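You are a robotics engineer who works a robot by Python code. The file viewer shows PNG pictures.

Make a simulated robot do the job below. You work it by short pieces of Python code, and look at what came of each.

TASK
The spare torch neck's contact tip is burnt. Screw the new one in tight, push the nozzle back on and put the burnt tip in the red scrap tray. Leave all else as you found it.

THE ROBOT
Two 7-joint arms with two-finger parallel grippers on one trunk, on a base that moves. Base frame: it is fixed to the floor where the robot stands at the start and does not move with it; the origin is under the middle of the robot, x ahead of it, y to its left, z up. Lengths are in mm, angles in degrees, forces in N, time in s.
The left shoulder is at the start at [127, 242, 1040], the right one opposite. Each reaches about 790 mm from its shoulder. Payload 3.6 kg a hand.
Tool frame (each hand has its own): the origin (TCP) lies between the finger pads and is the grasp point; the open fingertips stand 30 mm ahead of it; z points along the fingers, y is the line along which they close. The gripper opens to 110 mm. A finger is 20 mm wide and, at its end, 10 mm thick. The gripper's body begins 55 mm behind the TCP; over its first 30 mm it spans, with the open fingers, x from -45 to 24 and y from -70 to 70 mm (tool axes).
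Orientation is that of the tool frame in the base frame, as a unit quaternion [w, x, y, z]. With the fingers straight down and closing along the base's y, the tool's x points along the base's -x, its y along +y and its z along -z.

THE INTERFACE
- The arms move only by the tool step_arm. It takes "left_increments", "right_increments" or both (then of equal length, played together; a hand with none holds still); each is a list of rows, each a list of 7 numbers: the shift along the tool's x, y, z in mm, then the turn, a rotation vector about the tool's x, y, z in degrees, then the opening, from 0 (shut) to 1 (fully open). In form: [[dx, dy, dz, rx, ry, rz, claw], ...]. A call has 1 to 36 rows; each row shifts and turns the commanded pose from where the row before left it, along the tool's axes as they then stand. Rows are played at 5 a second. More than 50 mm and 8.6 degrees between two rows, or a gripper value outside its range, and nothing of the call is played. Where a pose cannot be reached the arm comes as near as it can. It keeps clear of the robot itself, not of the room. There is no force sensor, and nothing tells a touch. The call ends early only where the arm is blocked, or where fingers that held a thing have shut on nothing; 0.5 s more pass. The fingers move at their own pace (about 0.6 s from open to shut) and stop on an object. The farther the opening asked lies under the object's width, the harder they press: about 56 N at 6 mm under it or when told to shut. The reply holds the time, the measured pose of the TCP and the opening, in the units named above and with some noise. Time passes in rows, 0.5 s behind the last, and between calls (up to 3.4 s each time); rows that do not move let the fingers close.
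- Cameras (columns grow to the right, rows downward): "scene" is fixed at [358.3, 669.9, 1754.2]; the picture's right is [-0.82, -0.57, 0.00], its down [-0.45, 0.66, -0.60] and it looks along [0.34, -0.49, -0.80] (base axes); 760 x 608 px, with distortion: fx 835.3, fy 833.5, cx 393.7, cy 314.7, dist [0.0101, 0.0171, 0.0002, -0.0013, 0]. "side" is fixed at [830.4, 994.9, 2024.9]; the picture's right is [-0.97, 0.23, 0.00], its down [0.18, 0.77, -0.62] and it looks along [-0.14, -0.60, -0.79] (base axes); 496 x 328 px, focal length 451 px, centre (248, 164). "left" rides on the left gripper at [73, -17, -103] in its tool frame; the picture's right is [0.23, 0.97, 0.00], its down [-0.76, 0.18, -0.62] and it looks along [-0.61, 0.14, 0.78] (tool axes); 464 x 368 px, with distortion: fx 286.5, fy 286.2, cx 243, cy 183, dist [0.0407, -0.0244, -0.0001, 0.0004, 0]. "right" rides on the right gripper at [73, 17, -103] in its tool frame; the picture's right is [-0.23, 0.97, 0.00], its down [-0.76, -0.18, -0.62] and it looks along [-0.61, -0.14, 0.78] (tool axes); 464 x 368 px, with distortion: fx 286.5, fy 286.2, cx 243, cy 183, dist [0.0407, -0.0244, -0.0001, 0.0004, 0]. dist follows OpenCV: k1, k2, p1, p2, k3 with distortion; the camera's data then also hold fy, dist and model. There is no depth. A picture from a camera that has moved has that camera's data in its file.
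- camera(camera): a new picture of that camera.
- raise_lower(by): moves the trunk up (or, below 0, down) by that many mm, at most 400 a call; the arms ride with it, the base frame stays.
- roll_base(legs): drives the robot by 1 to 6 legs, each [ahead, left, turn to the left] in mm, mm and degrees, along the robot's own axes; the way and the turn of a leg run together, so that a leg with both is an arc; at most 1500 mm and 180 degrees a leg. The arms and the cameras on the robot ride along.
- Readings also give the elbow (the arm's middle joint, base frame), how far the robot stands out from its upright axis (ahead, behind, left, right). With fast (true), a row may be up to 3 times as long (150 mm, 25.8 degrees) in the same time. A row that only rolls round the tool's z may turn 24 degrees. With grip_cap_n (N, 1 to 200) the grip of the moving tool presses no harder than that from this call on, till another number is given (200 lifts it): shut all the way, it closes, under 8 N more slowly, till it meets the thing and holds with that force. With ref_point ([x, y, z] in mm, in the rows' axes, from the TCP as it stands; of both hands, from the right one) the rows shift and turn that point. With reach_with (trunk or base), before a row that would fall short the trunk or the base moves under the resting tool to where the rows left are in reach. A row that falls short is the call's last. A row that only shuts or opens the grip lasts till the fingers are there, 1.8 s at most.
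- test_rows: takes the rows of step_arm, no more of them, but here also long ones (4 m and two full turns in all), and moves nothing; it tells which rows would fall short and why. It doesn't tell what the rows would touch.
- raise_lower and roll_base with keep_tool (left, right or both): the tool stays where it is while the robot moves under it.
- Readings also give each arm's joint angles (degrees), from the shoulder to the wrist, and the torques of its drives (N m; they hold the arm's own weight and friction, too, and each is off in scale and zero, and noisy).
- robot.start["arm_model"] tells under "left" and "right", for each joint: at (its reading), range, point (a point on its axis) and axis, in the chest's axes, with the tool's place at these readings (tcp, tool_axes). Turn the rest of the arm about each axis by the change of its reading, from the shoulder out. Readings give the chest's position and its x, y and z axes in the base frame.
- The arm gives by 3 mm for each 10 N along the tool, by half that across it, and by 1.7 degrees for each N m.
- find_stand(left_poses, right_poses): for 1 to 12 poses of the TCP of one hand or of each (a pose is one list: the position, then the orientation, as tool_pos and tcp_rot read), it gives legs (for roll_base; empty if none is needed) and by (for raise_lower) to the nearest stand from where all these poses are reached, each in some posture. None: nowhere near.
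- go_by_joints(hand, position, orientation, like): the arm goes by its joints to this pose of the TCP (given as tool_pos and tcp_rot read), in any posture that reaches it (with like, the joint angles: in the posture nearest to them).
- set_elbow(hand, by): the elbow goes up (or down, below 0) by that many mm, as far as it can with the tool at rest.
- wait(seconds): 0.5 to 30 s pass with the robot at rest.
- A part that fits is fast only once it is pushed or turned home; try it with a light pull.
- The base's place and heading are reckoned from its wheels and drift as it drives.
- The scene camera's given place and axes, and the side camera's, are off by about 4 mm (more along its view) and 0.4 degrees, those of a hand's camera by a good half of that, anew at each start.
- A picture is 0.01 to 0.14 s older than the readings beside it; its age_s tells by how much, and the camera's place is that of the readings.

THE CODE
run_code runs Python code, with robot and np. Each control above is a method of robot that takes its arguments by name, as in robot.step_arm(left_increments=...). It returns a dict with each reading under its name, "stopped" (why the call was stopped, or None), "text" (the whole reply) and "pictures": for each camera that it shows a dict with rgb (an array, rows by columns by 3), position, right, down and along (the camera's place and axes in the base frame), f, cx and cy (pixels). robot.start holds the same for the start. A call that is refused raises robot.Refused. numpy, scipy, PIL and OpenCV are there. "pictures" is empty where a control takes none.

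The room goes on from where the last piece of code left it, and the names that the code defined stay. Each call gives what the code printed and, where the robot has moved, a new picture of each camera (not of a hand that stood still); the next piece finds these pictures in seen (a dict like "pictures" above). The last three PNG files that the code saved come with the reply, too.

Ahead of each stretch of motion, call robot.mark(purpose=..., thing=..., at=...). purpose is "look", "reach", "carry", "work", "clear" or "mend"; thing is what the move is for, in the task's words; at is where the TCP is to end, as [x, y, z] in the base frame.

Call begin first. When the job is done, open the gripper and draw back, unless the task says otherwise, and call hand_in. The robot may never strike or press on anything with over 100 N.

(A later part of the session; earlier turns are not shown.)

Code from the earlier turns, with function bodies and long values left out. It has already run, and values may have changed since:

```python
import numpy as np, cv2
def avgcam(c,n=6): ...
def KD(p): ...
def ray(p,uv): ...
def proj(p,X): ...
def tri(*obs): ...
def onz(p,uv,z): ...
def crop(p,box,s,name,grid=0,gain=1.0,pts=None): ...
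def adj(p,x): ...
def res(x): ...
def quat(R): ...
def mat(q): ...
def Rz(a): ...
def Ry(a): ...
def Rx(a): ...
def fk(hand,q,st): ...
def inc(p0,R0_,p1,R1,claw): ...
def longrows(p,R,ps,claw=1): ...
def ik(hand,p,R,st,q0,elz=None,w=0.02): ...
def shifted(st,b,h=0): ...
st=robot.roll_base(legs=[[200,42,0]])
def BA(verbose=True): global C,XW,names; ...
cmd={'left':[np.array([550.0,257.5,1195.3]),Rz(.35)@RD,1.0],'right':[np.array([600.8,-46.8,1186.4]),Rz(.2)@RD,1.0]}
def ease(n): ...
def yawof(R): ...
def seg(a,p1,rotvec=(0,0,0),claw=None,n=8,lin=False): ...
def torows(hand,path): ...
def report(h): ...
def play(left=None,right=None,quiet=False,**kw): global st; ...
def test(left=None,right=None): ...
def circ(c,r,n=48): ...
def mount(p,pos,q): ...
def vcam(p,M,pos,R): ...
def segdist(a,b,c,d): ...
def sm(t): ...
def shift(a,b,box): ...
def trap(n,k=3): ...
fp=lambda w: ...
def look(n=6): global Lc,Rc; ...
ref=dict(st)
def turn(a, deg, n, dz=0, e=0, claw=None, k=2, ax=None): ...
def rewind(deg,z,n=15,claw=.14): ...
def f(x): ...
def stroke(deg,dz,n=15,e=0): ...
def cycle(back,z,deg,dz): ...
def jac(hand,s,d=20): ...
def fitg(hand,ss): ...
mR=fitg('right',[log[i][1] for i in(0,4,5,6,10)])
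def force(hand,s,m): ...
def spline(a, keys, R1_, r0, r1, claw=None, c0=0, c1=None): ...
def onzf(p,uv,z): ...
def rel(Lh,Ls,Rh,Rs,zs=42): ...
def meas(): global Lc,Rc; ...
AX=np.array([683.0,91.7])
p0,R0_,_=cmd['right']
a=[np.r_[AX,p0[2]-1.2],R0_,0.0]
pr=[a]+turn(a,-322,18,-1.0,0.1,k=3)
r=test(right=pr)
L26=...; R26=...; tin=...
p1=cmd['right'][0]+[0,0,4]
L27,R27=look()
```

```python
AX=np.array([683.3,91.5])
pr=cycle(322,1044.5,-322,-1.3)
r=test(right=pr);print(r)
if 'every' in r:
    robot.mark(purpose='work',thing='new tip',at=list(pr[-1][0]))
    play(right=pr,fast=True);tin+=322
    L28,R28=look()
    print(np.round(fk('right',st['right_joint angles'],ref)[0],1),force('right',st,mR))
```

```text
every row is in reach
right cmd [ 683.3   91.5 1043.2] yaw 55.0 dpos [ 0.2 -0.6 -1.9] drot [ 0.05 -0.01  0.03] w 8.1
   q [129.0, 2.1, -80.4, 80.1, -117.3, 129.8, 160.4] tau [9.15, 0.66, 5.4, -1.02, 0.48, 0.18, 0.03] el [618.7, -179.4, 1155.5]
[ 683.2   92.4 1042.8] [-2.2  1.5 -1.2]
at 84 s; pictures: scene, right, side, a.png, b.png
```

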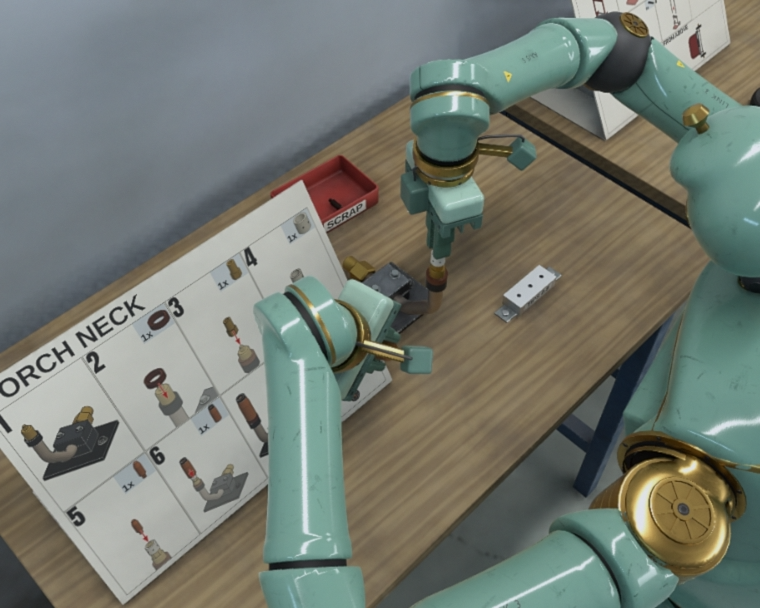

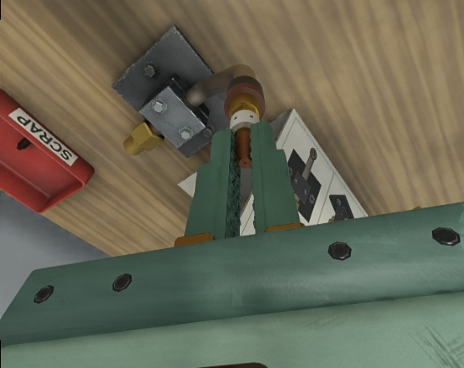

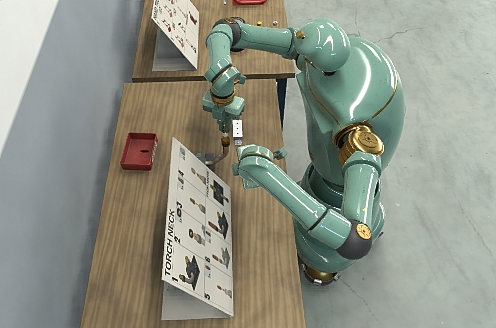

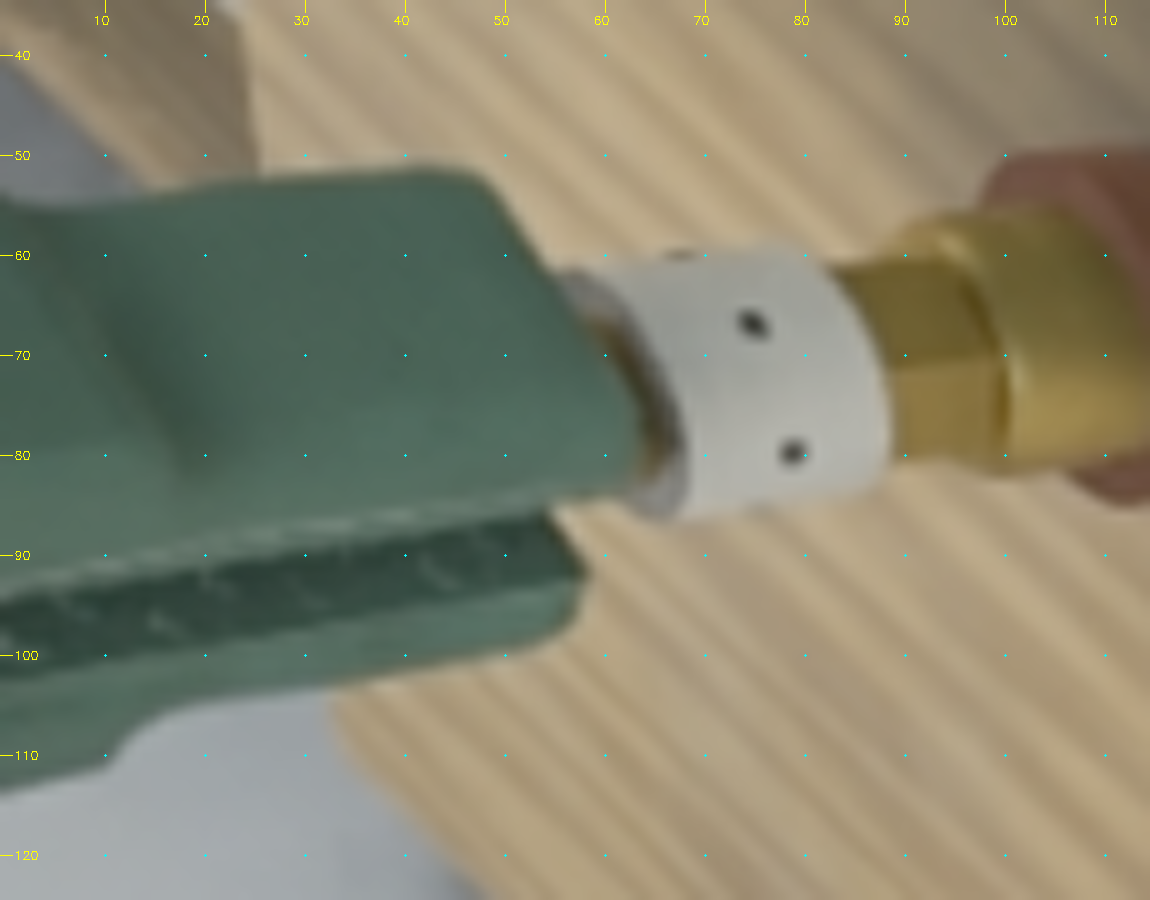

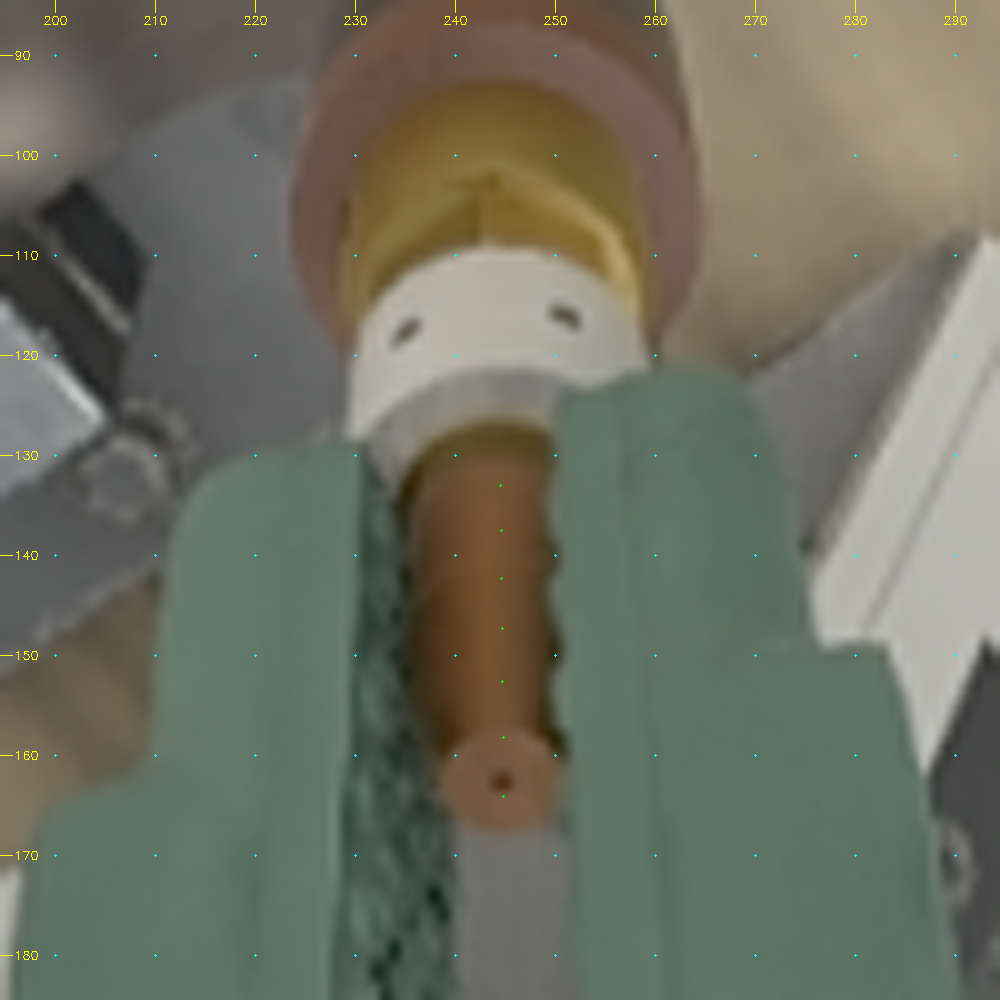

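```python
AX=np.array([683.1,91.1])
pr=cycle(322,1044.1,-322,-1.2)
r=test(right=pr);print(r)
if 'every' in r:
    robot.mark(purpose='work',thing='new tip',at=list(pr[-1][0]))
    play(right=pr,fast=True);tin+=322
    L29,R29=look()
    print(np.round(fk('right',st['right_joint angles'],ref)[0],1),force('right',st,mR))
```

```text
every row is in reach
right cmd [ 683.1   91.1 1042.9] yaw 55.0 dpos [-1.3 -1.  -1.4] drot [-0.21 -0.01  0.03] w 8.1
   q [129.6, 2.3, -81.5, 80.5, -115.8, 128.6, 161.1] tau [9.02, 0.89, 5.66, -0.97, 0.42, 0.15, 0.13] el [615.8, -181.3, 1159.5]
[ 682.6   91.6 1040.9] [-2.   1.5 -1. ]
at 92 s; pictures: scene, side, a.png, b.png
```

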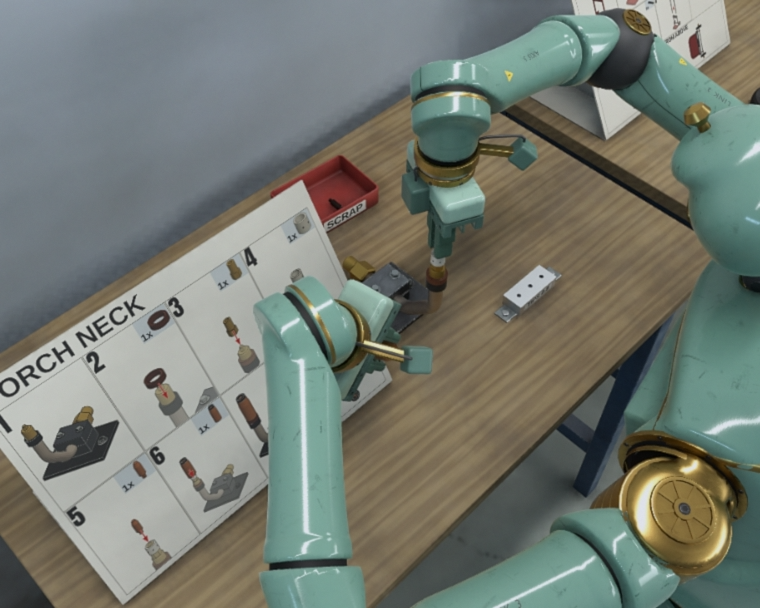

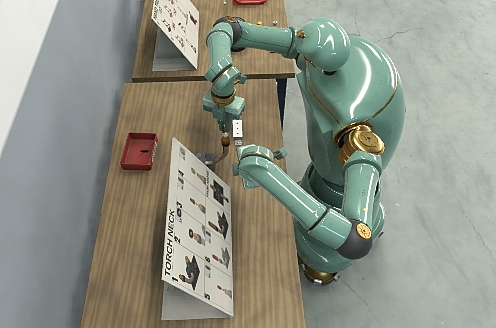

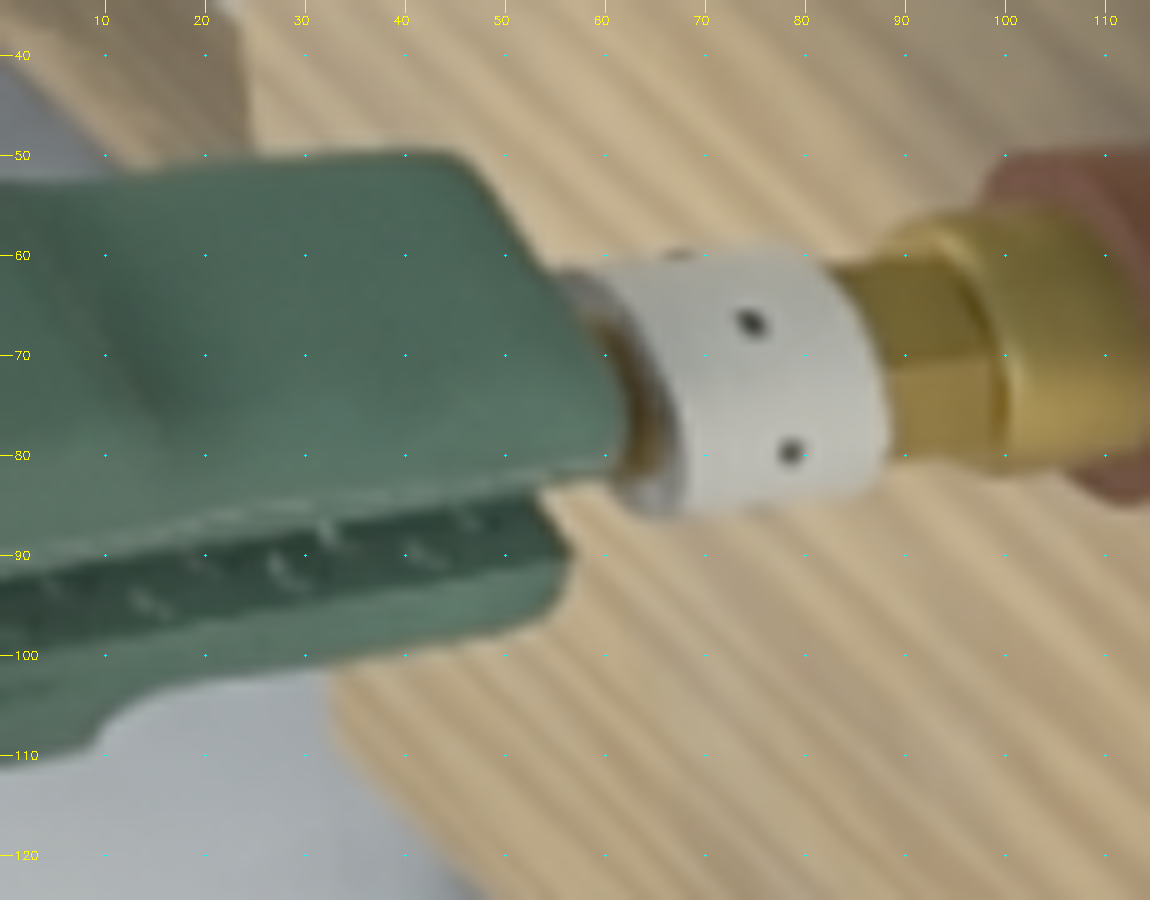

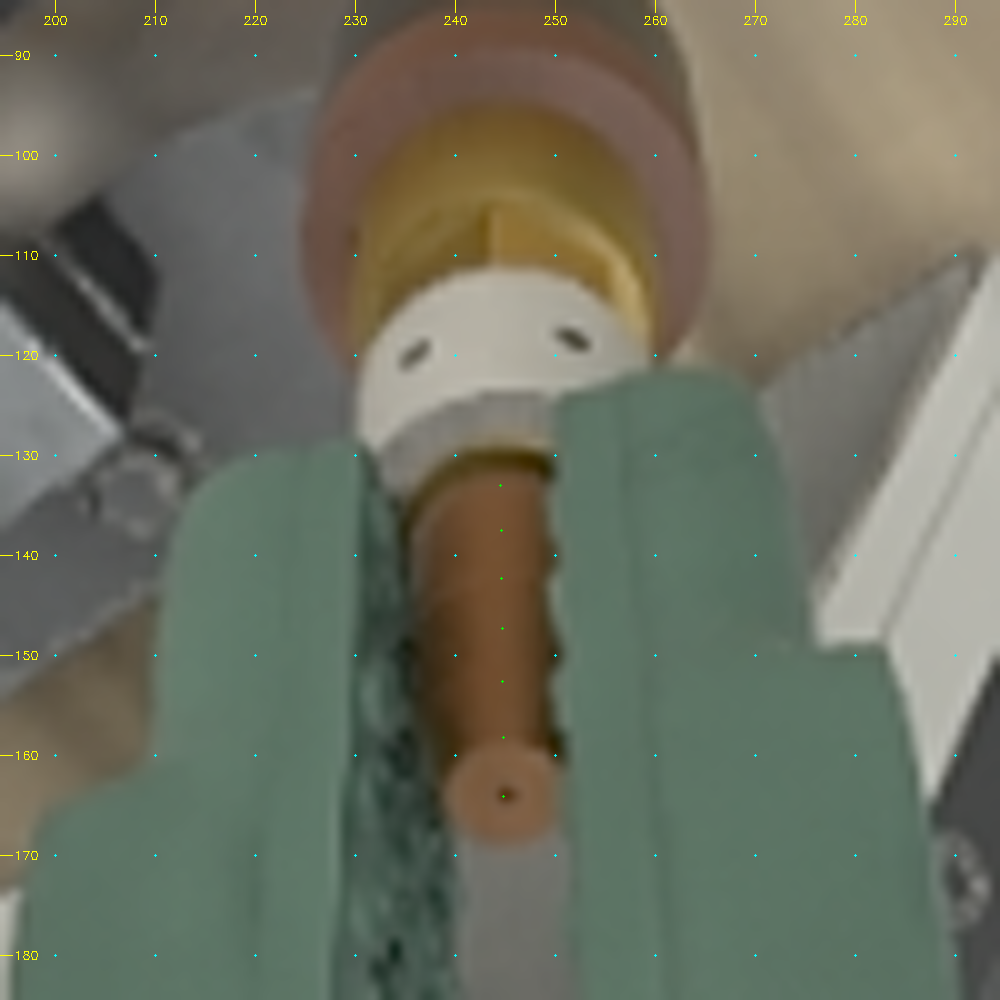

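```python
AX=np.array([683.3,91.2])
pr=cycle(322,1043.3,-322,-1.2)
r=test(right=pr);print(r)
if 'every' in r:
    robot.mark(purpose='work',thing='new tip',at=list(pr[-1][0]))
    play(right=pr,fast=True);tin+=322
    L30,R30=look()
    print(np.round(fk('right',st['right_joint angles'],ref)[0],1),force('right',st,mR))
```

```text
every row is in reach
right cmd [ 683.3   91.2 1042.1] yaw 55.0 dpos [ 0.1  0.  -2. ] drot [-0.    0.09 -0.23] w 8.1
   q [129.8, 2.5, -81.9, 80.4, -114.7, 127.6, 161.6] tau [8.54, 1.4, 4.64, -1.25, -0.09, 0.25, 0.11] el [616.2, -181.1, 1159.2]
[ 683.5   91.7 1040.7] [-0.4 -0.7 -2.9]
at 99 s; pictures: scene, side, a.png, b.png
```

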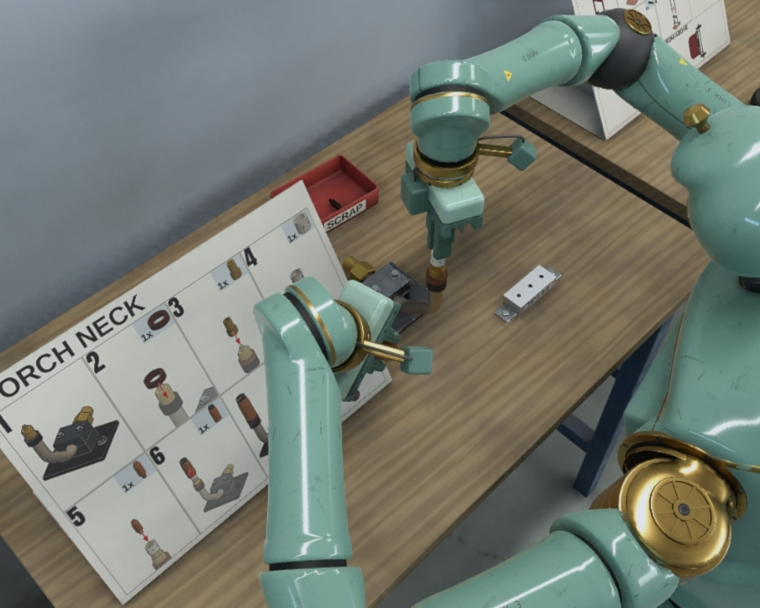

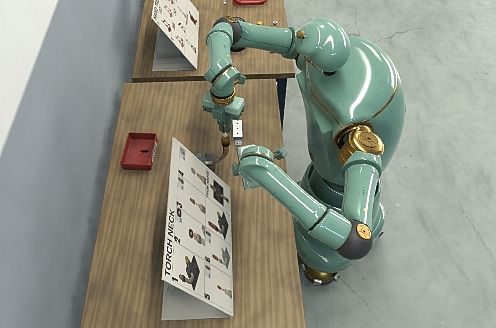

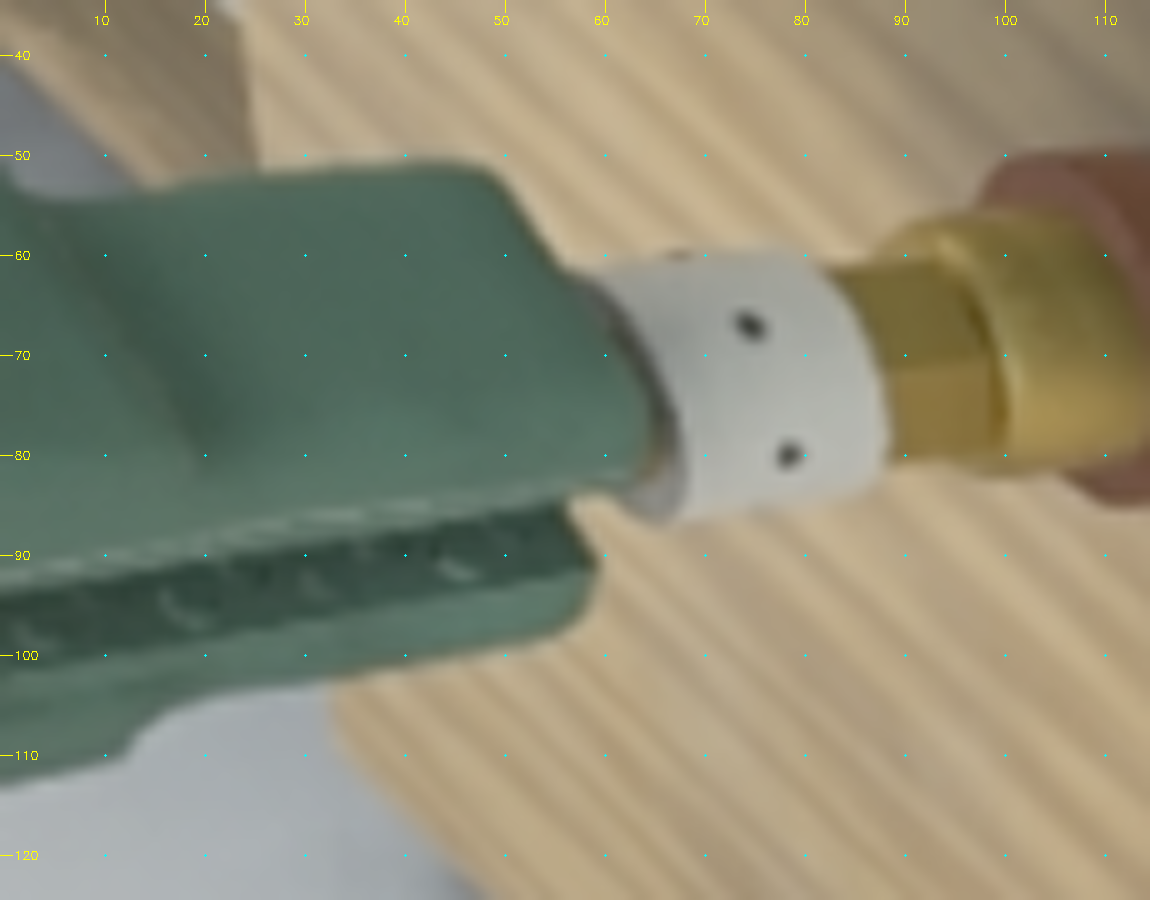

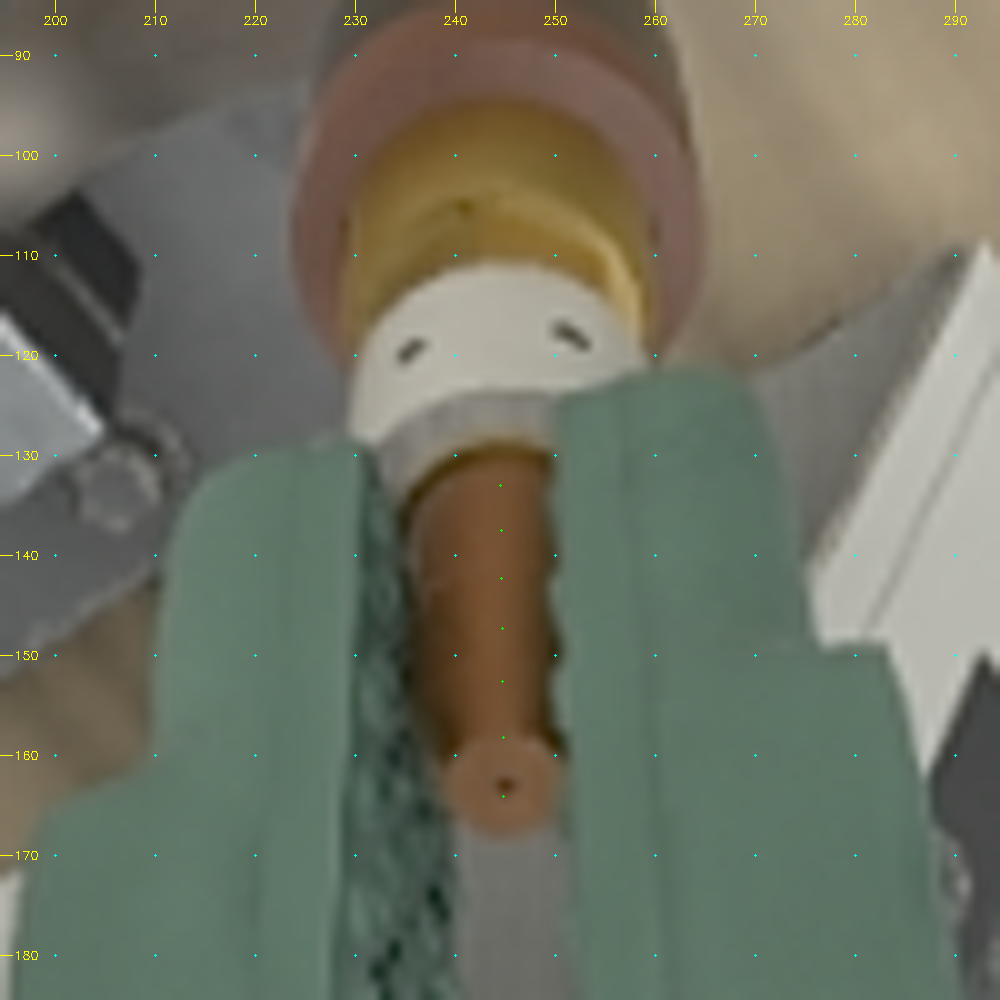

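```python
sv=cmd['right'];a=rewind(322,1042.8);cmd['right']=a[-1];b=stroke(-170,-0.6,10);cmd['right']=sv;pr=a+b
r=test(right=pr);print(r)
if 'every' in r:
    robot.mark(purpose='work',thing='new tip',at=list(pr[-1][0]))
    play(right=pr,fast=True);tin+=170
    L31,R31=look()
    print(tin,np.round(fk('right',st['right_joint angles'],ref)[0],1),force('right',st,mR))
```

```text
every row is in reach
right cmd [ 683.3   91.2 1042.2] yaw -153.0 dpos [ 0.1 -0.3 -3. ] drot [ 0.23  0.09 -0.04] w 8.0
   q [136.2, 3.0, -90.7, 80.8, -101.1, 116.9, 12.9] tau [9.37, 1.85, 4.57, -2.32, -0.09, 0.17, 0.1] el [602.5, -185.0, 1189.4]
1458 [ 683.2   91.9 1038. ] [-0.1 -0.4 -1. ]
at 105 s; pictures: scene, right, side, a.png, b.png
```

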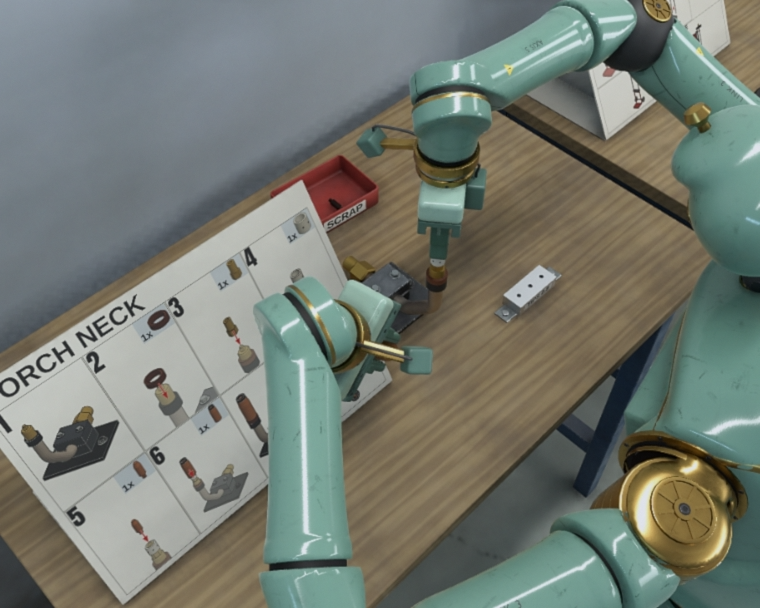

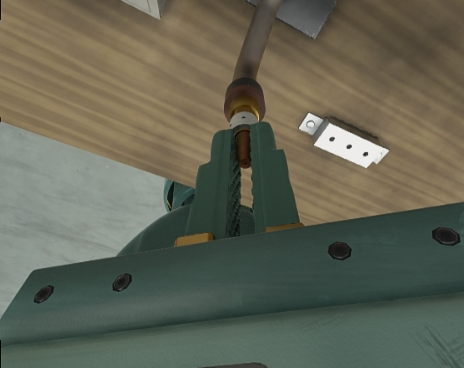

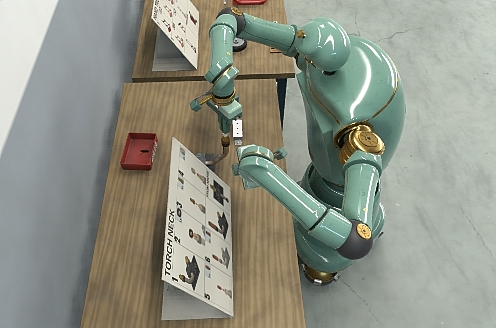

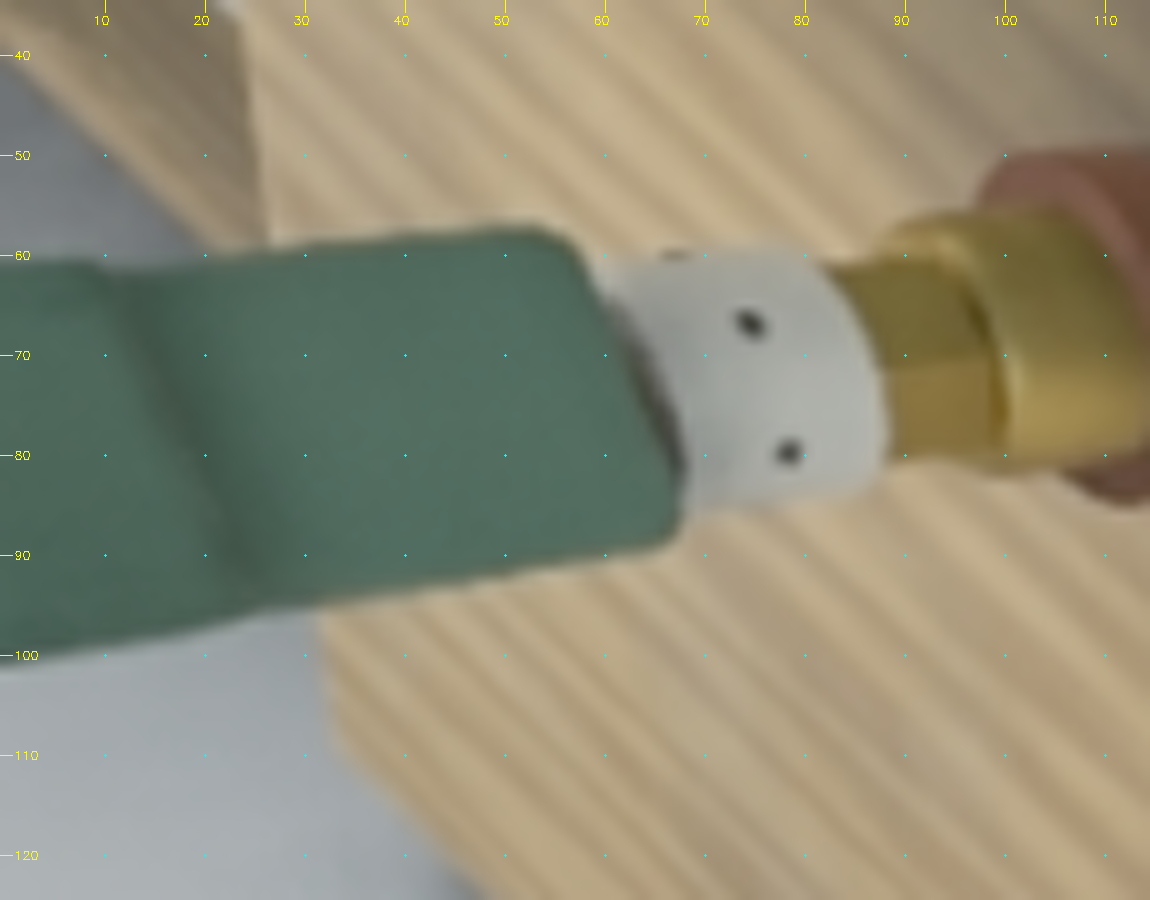

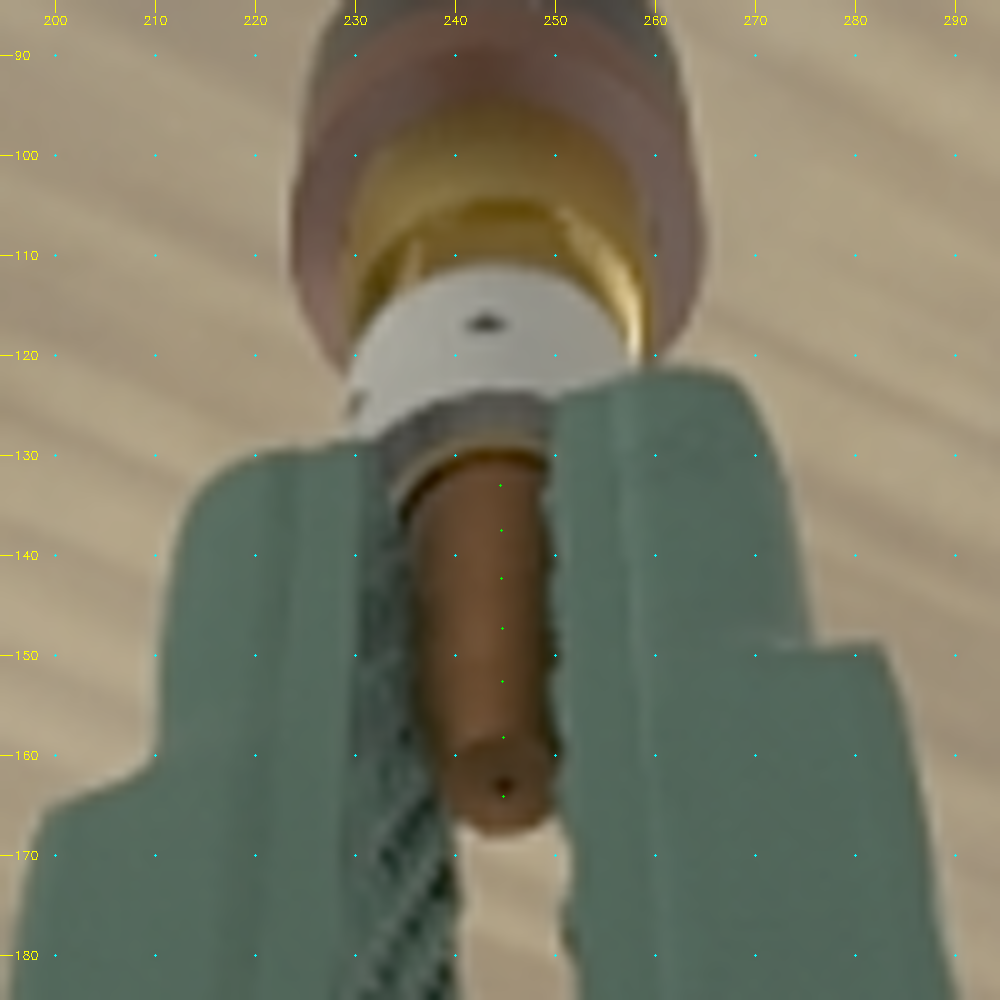

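```python
for k in range(2):
    pr=turn(cmd['right'],-75,7,-0.2,0)
    robot.mark(purpose='work',thing='new tip',at=list(pr[-1][0]))
    play(right=pr,fast=True);tin+=75
    print(tin,force('right',st,mR))
    if abs(st['right_joint torques'][6]-0.08)>0.12:break
L32,R32=look()
```

```text
right cmd [ 683.3   91.2 1042. ] yaw 132.0 dpos [ 0.3 -0.4 -3.1] drot [ 0.1   0.25 -0.16] w 8.6
   q [133.9, 2.9, -87.8, 80.6, -105.6, 120.4, 87.0] tau [8.9, 1.91, 5.07, -2.01, -0.13, 0.3, 0.26] el [607.4, -186.6, 1181.7]
1533 [-0.3 -0.9 -1.2]
at 107 s; pictures: scene, right, side, a.png, b.png
```

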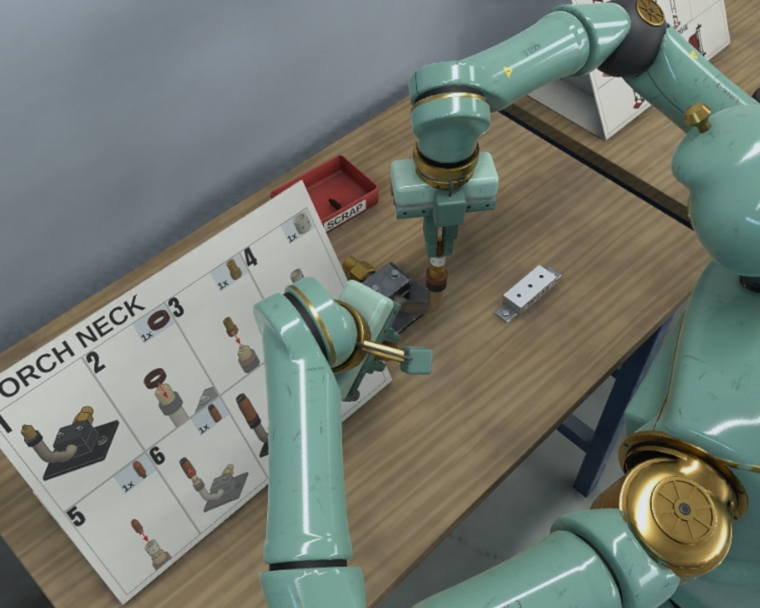

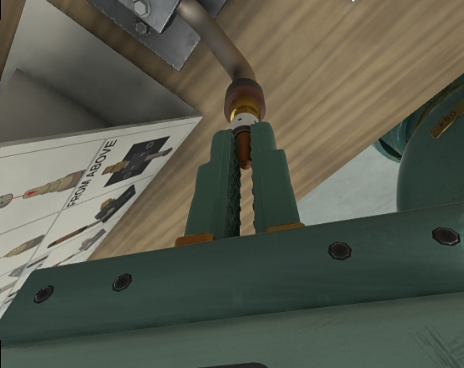

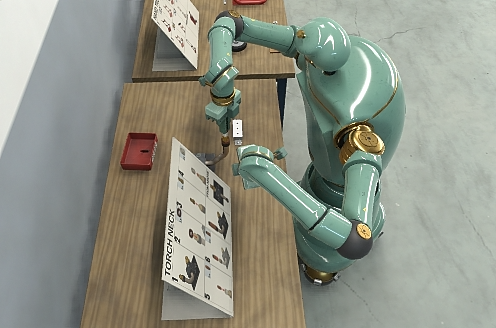

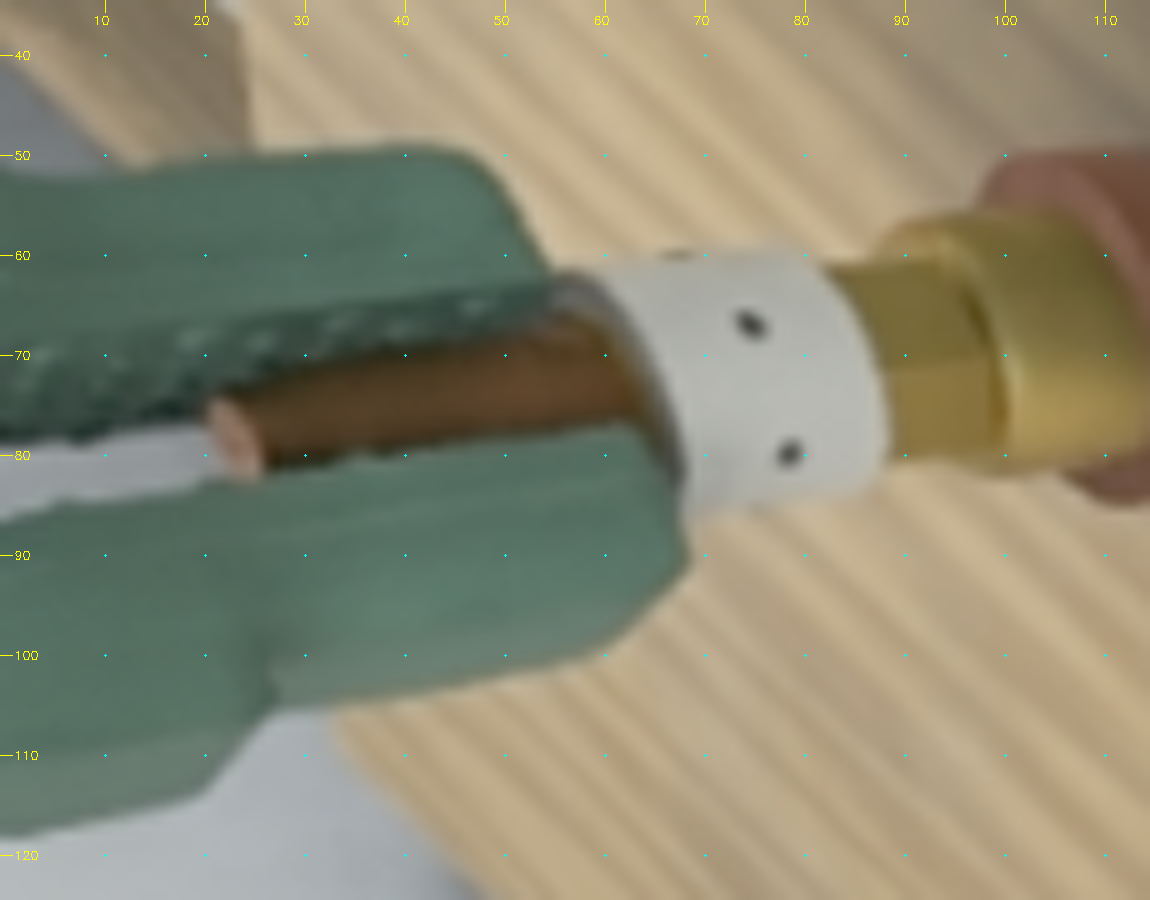

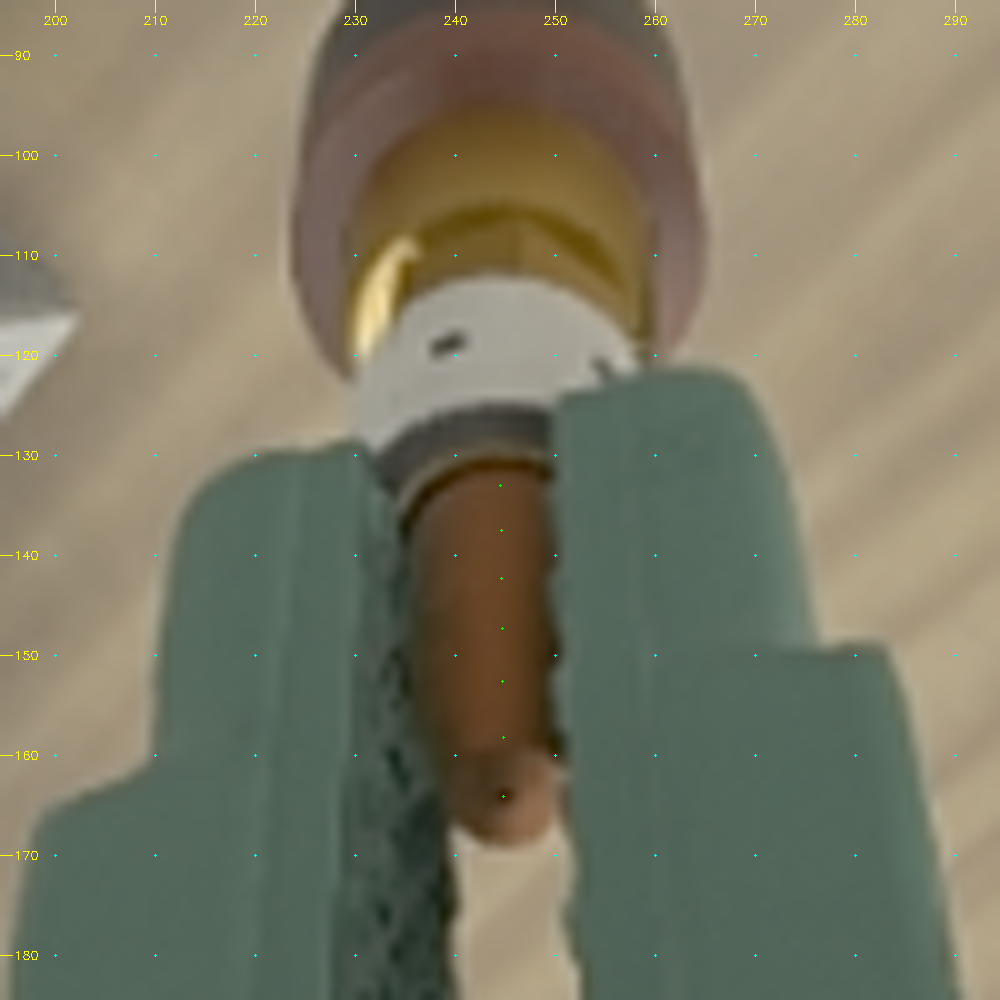

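```python
pr=turn(cmd['right'],-45,6,0,0)
robot.mark(purpose='work',thing='new tip',at=list(pr[-1][0]))
play(right=pr,fast=True);tin+=45
print(tin,force('right',st,mR))
L33,R33=look()
print(shift(L32,L33,(68,45,150,95)))
```

```text
right cmd [ 683.3   91.2 1042. ] yaw 87.0 dpos [ 0.1 -0.4 -3.2] drot [0.04 0.2  0.08] w 8.3
   q [131.2, 2.8, -84.6, 80.7, -110.7, 124.1, 130.8] tau [8.92, 1.92, 5.24, -1.86, 0.06, 0.41, 0.25] el [613.2, -184.8, 1169.8]
1578 [-1.  -1.4 -0.9]
(array([0.07, 0.09], dtype=float32), 0.993)
at 108 s; pictures: scene, right, side, a.png, b.png
```

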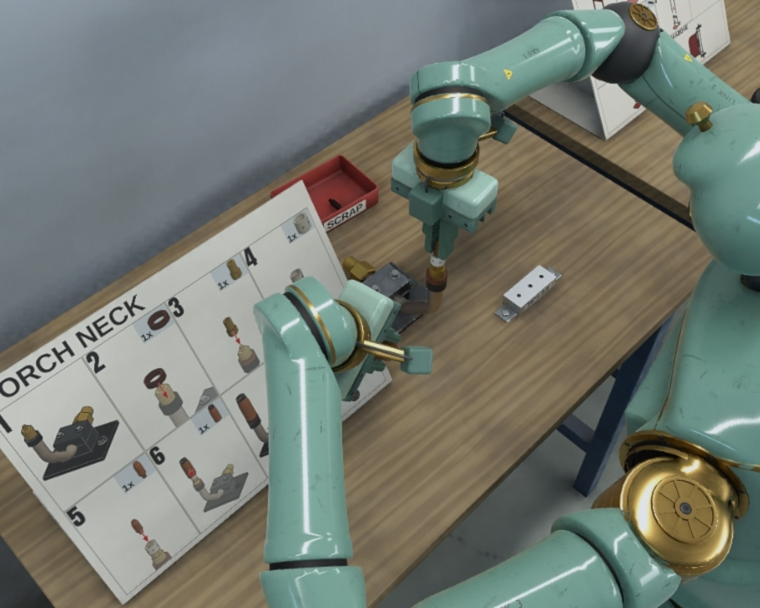

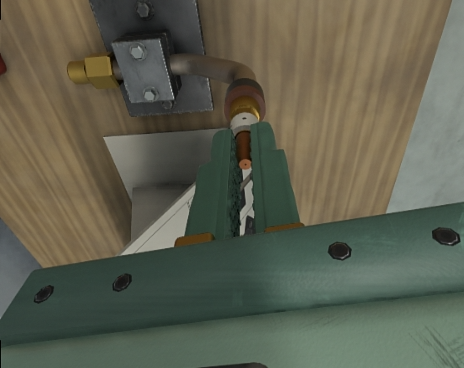

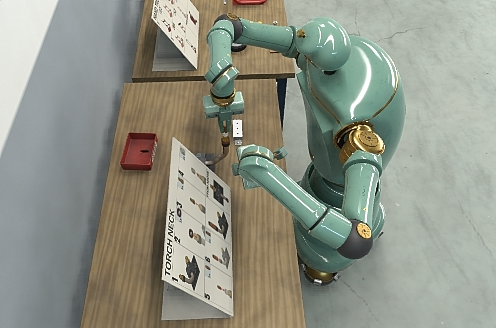

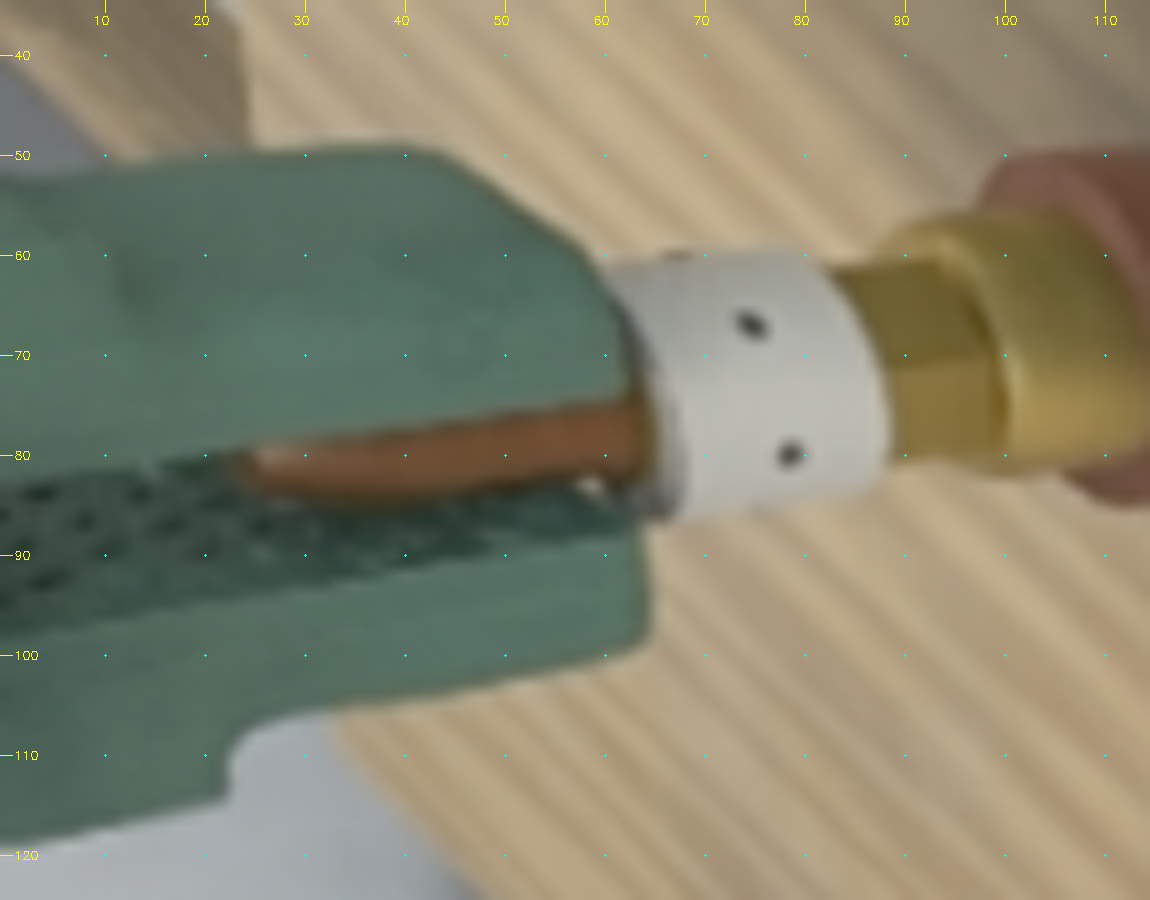

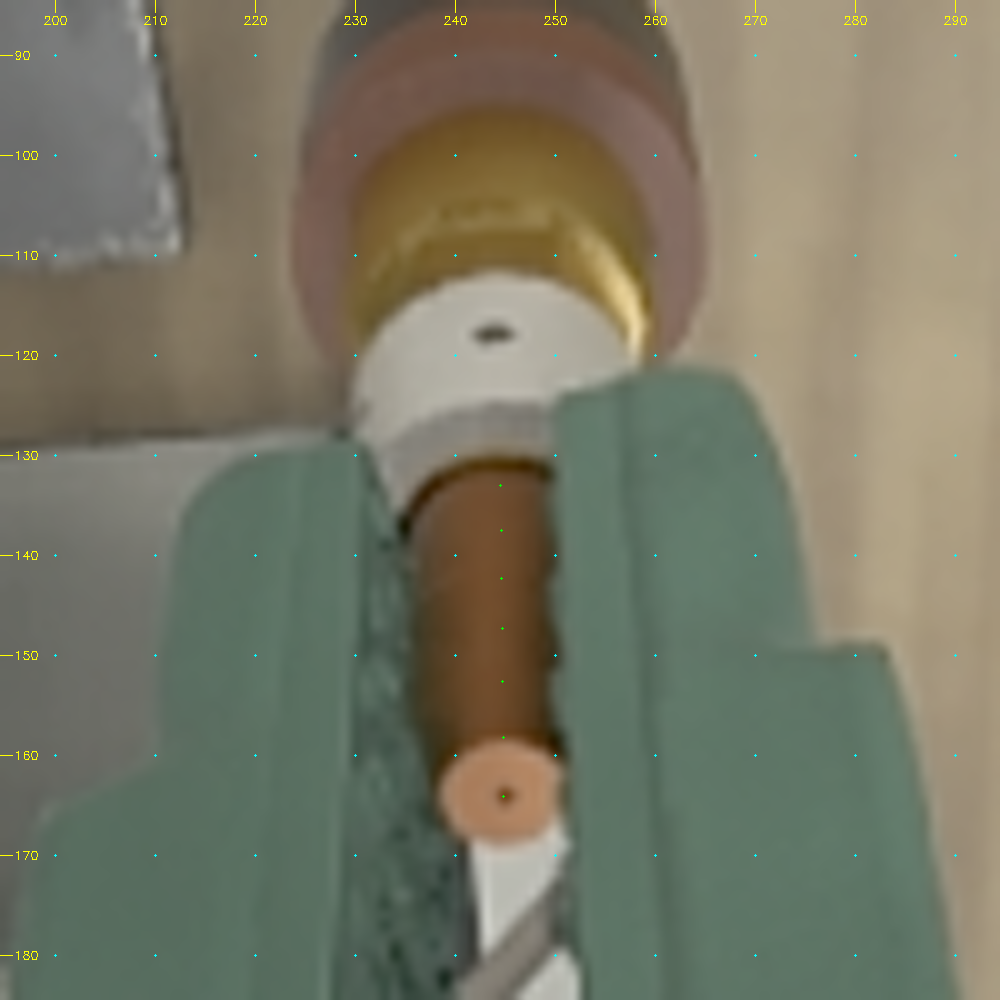

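```python
pr=turn(cmd['right'],-33,4,0,0)
robot.mark(purpose='work',thing='new tip',at=list(pr[-1][0]))
play(right=pr,fast=True);tin+=33
print(tin,force('right',st,mR))
L34,R34=look(10)
def gap(R):
    g=R['f32'];col=g[:,241:247].mean(1)
    b=col[:,2];d=np.diff(b);i=105+np.argmax(d[105:118]);w=np.clip(d[i-2:i+3],0,None);e=(np.arange(i-2,i+3)+.5)@w/w.sum()
    r=g[155:170,240:250,0];j,k=np.unravel_index(np.argmin(cv2.GaussianBlur(r,(0,0),.6)[3:-2,3:-2]-cv2.GaussianBlur(r,(0,0),1.5)[3:-2,3:-2]),r[3:-2,3:-2].shape);j+=3;k+=3
    s=r[j-2:j+3,k-2:k+3];w=np.clip(np.median(s)-s,0,None);v=155+j+(w.sum(1)@np.arange(-2,3))/w.sum()
    return round(e,2),round(v,2),round(v-e,2)
for R in(R26,R28,R29,R30,R31,R32,R33,R34):print(gap(R))
```

```text
right cmd [ 683.3   91.2 1042. ] yaw 54.0 dpos [ 0.  -0.5 -3.2] drot [0.15 0.05 0.  ] w 7.7
   q [129.4, 2.6, -82.3, 80.8, -114.5, 126.9, 163.0] tau [10.13, 0.68, 5.68, -1.51, 0.44, 0.28, 0.07] el [614.2, -182.1, 1161.5]
1611 [-2.2  1.1  0.8]
(np.float64(107.32), np.float64(160.2), np.float64(52.88))
(np.float64(109.24), np.float64(162.61), np.float64(53.37))
(np.float64(111.54), np.float64(163.92), np.float64(52.38))
(np.float64(111.15), np.float64(163.09), np.float64(51.94))
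(np.float64(111.24), np.float64(165.46), np.float64(54.22))
(np.float64(112.19), np.float64(163.5), np.float64(51.31))
(np.float64(112.08), np.float64(164.11), np.float64(52.03))
(np.float64(112.15), np.float64(164.34), np.float64(52.19))
at 109 s; pictures: scene, right, side, a.png, b.png
```

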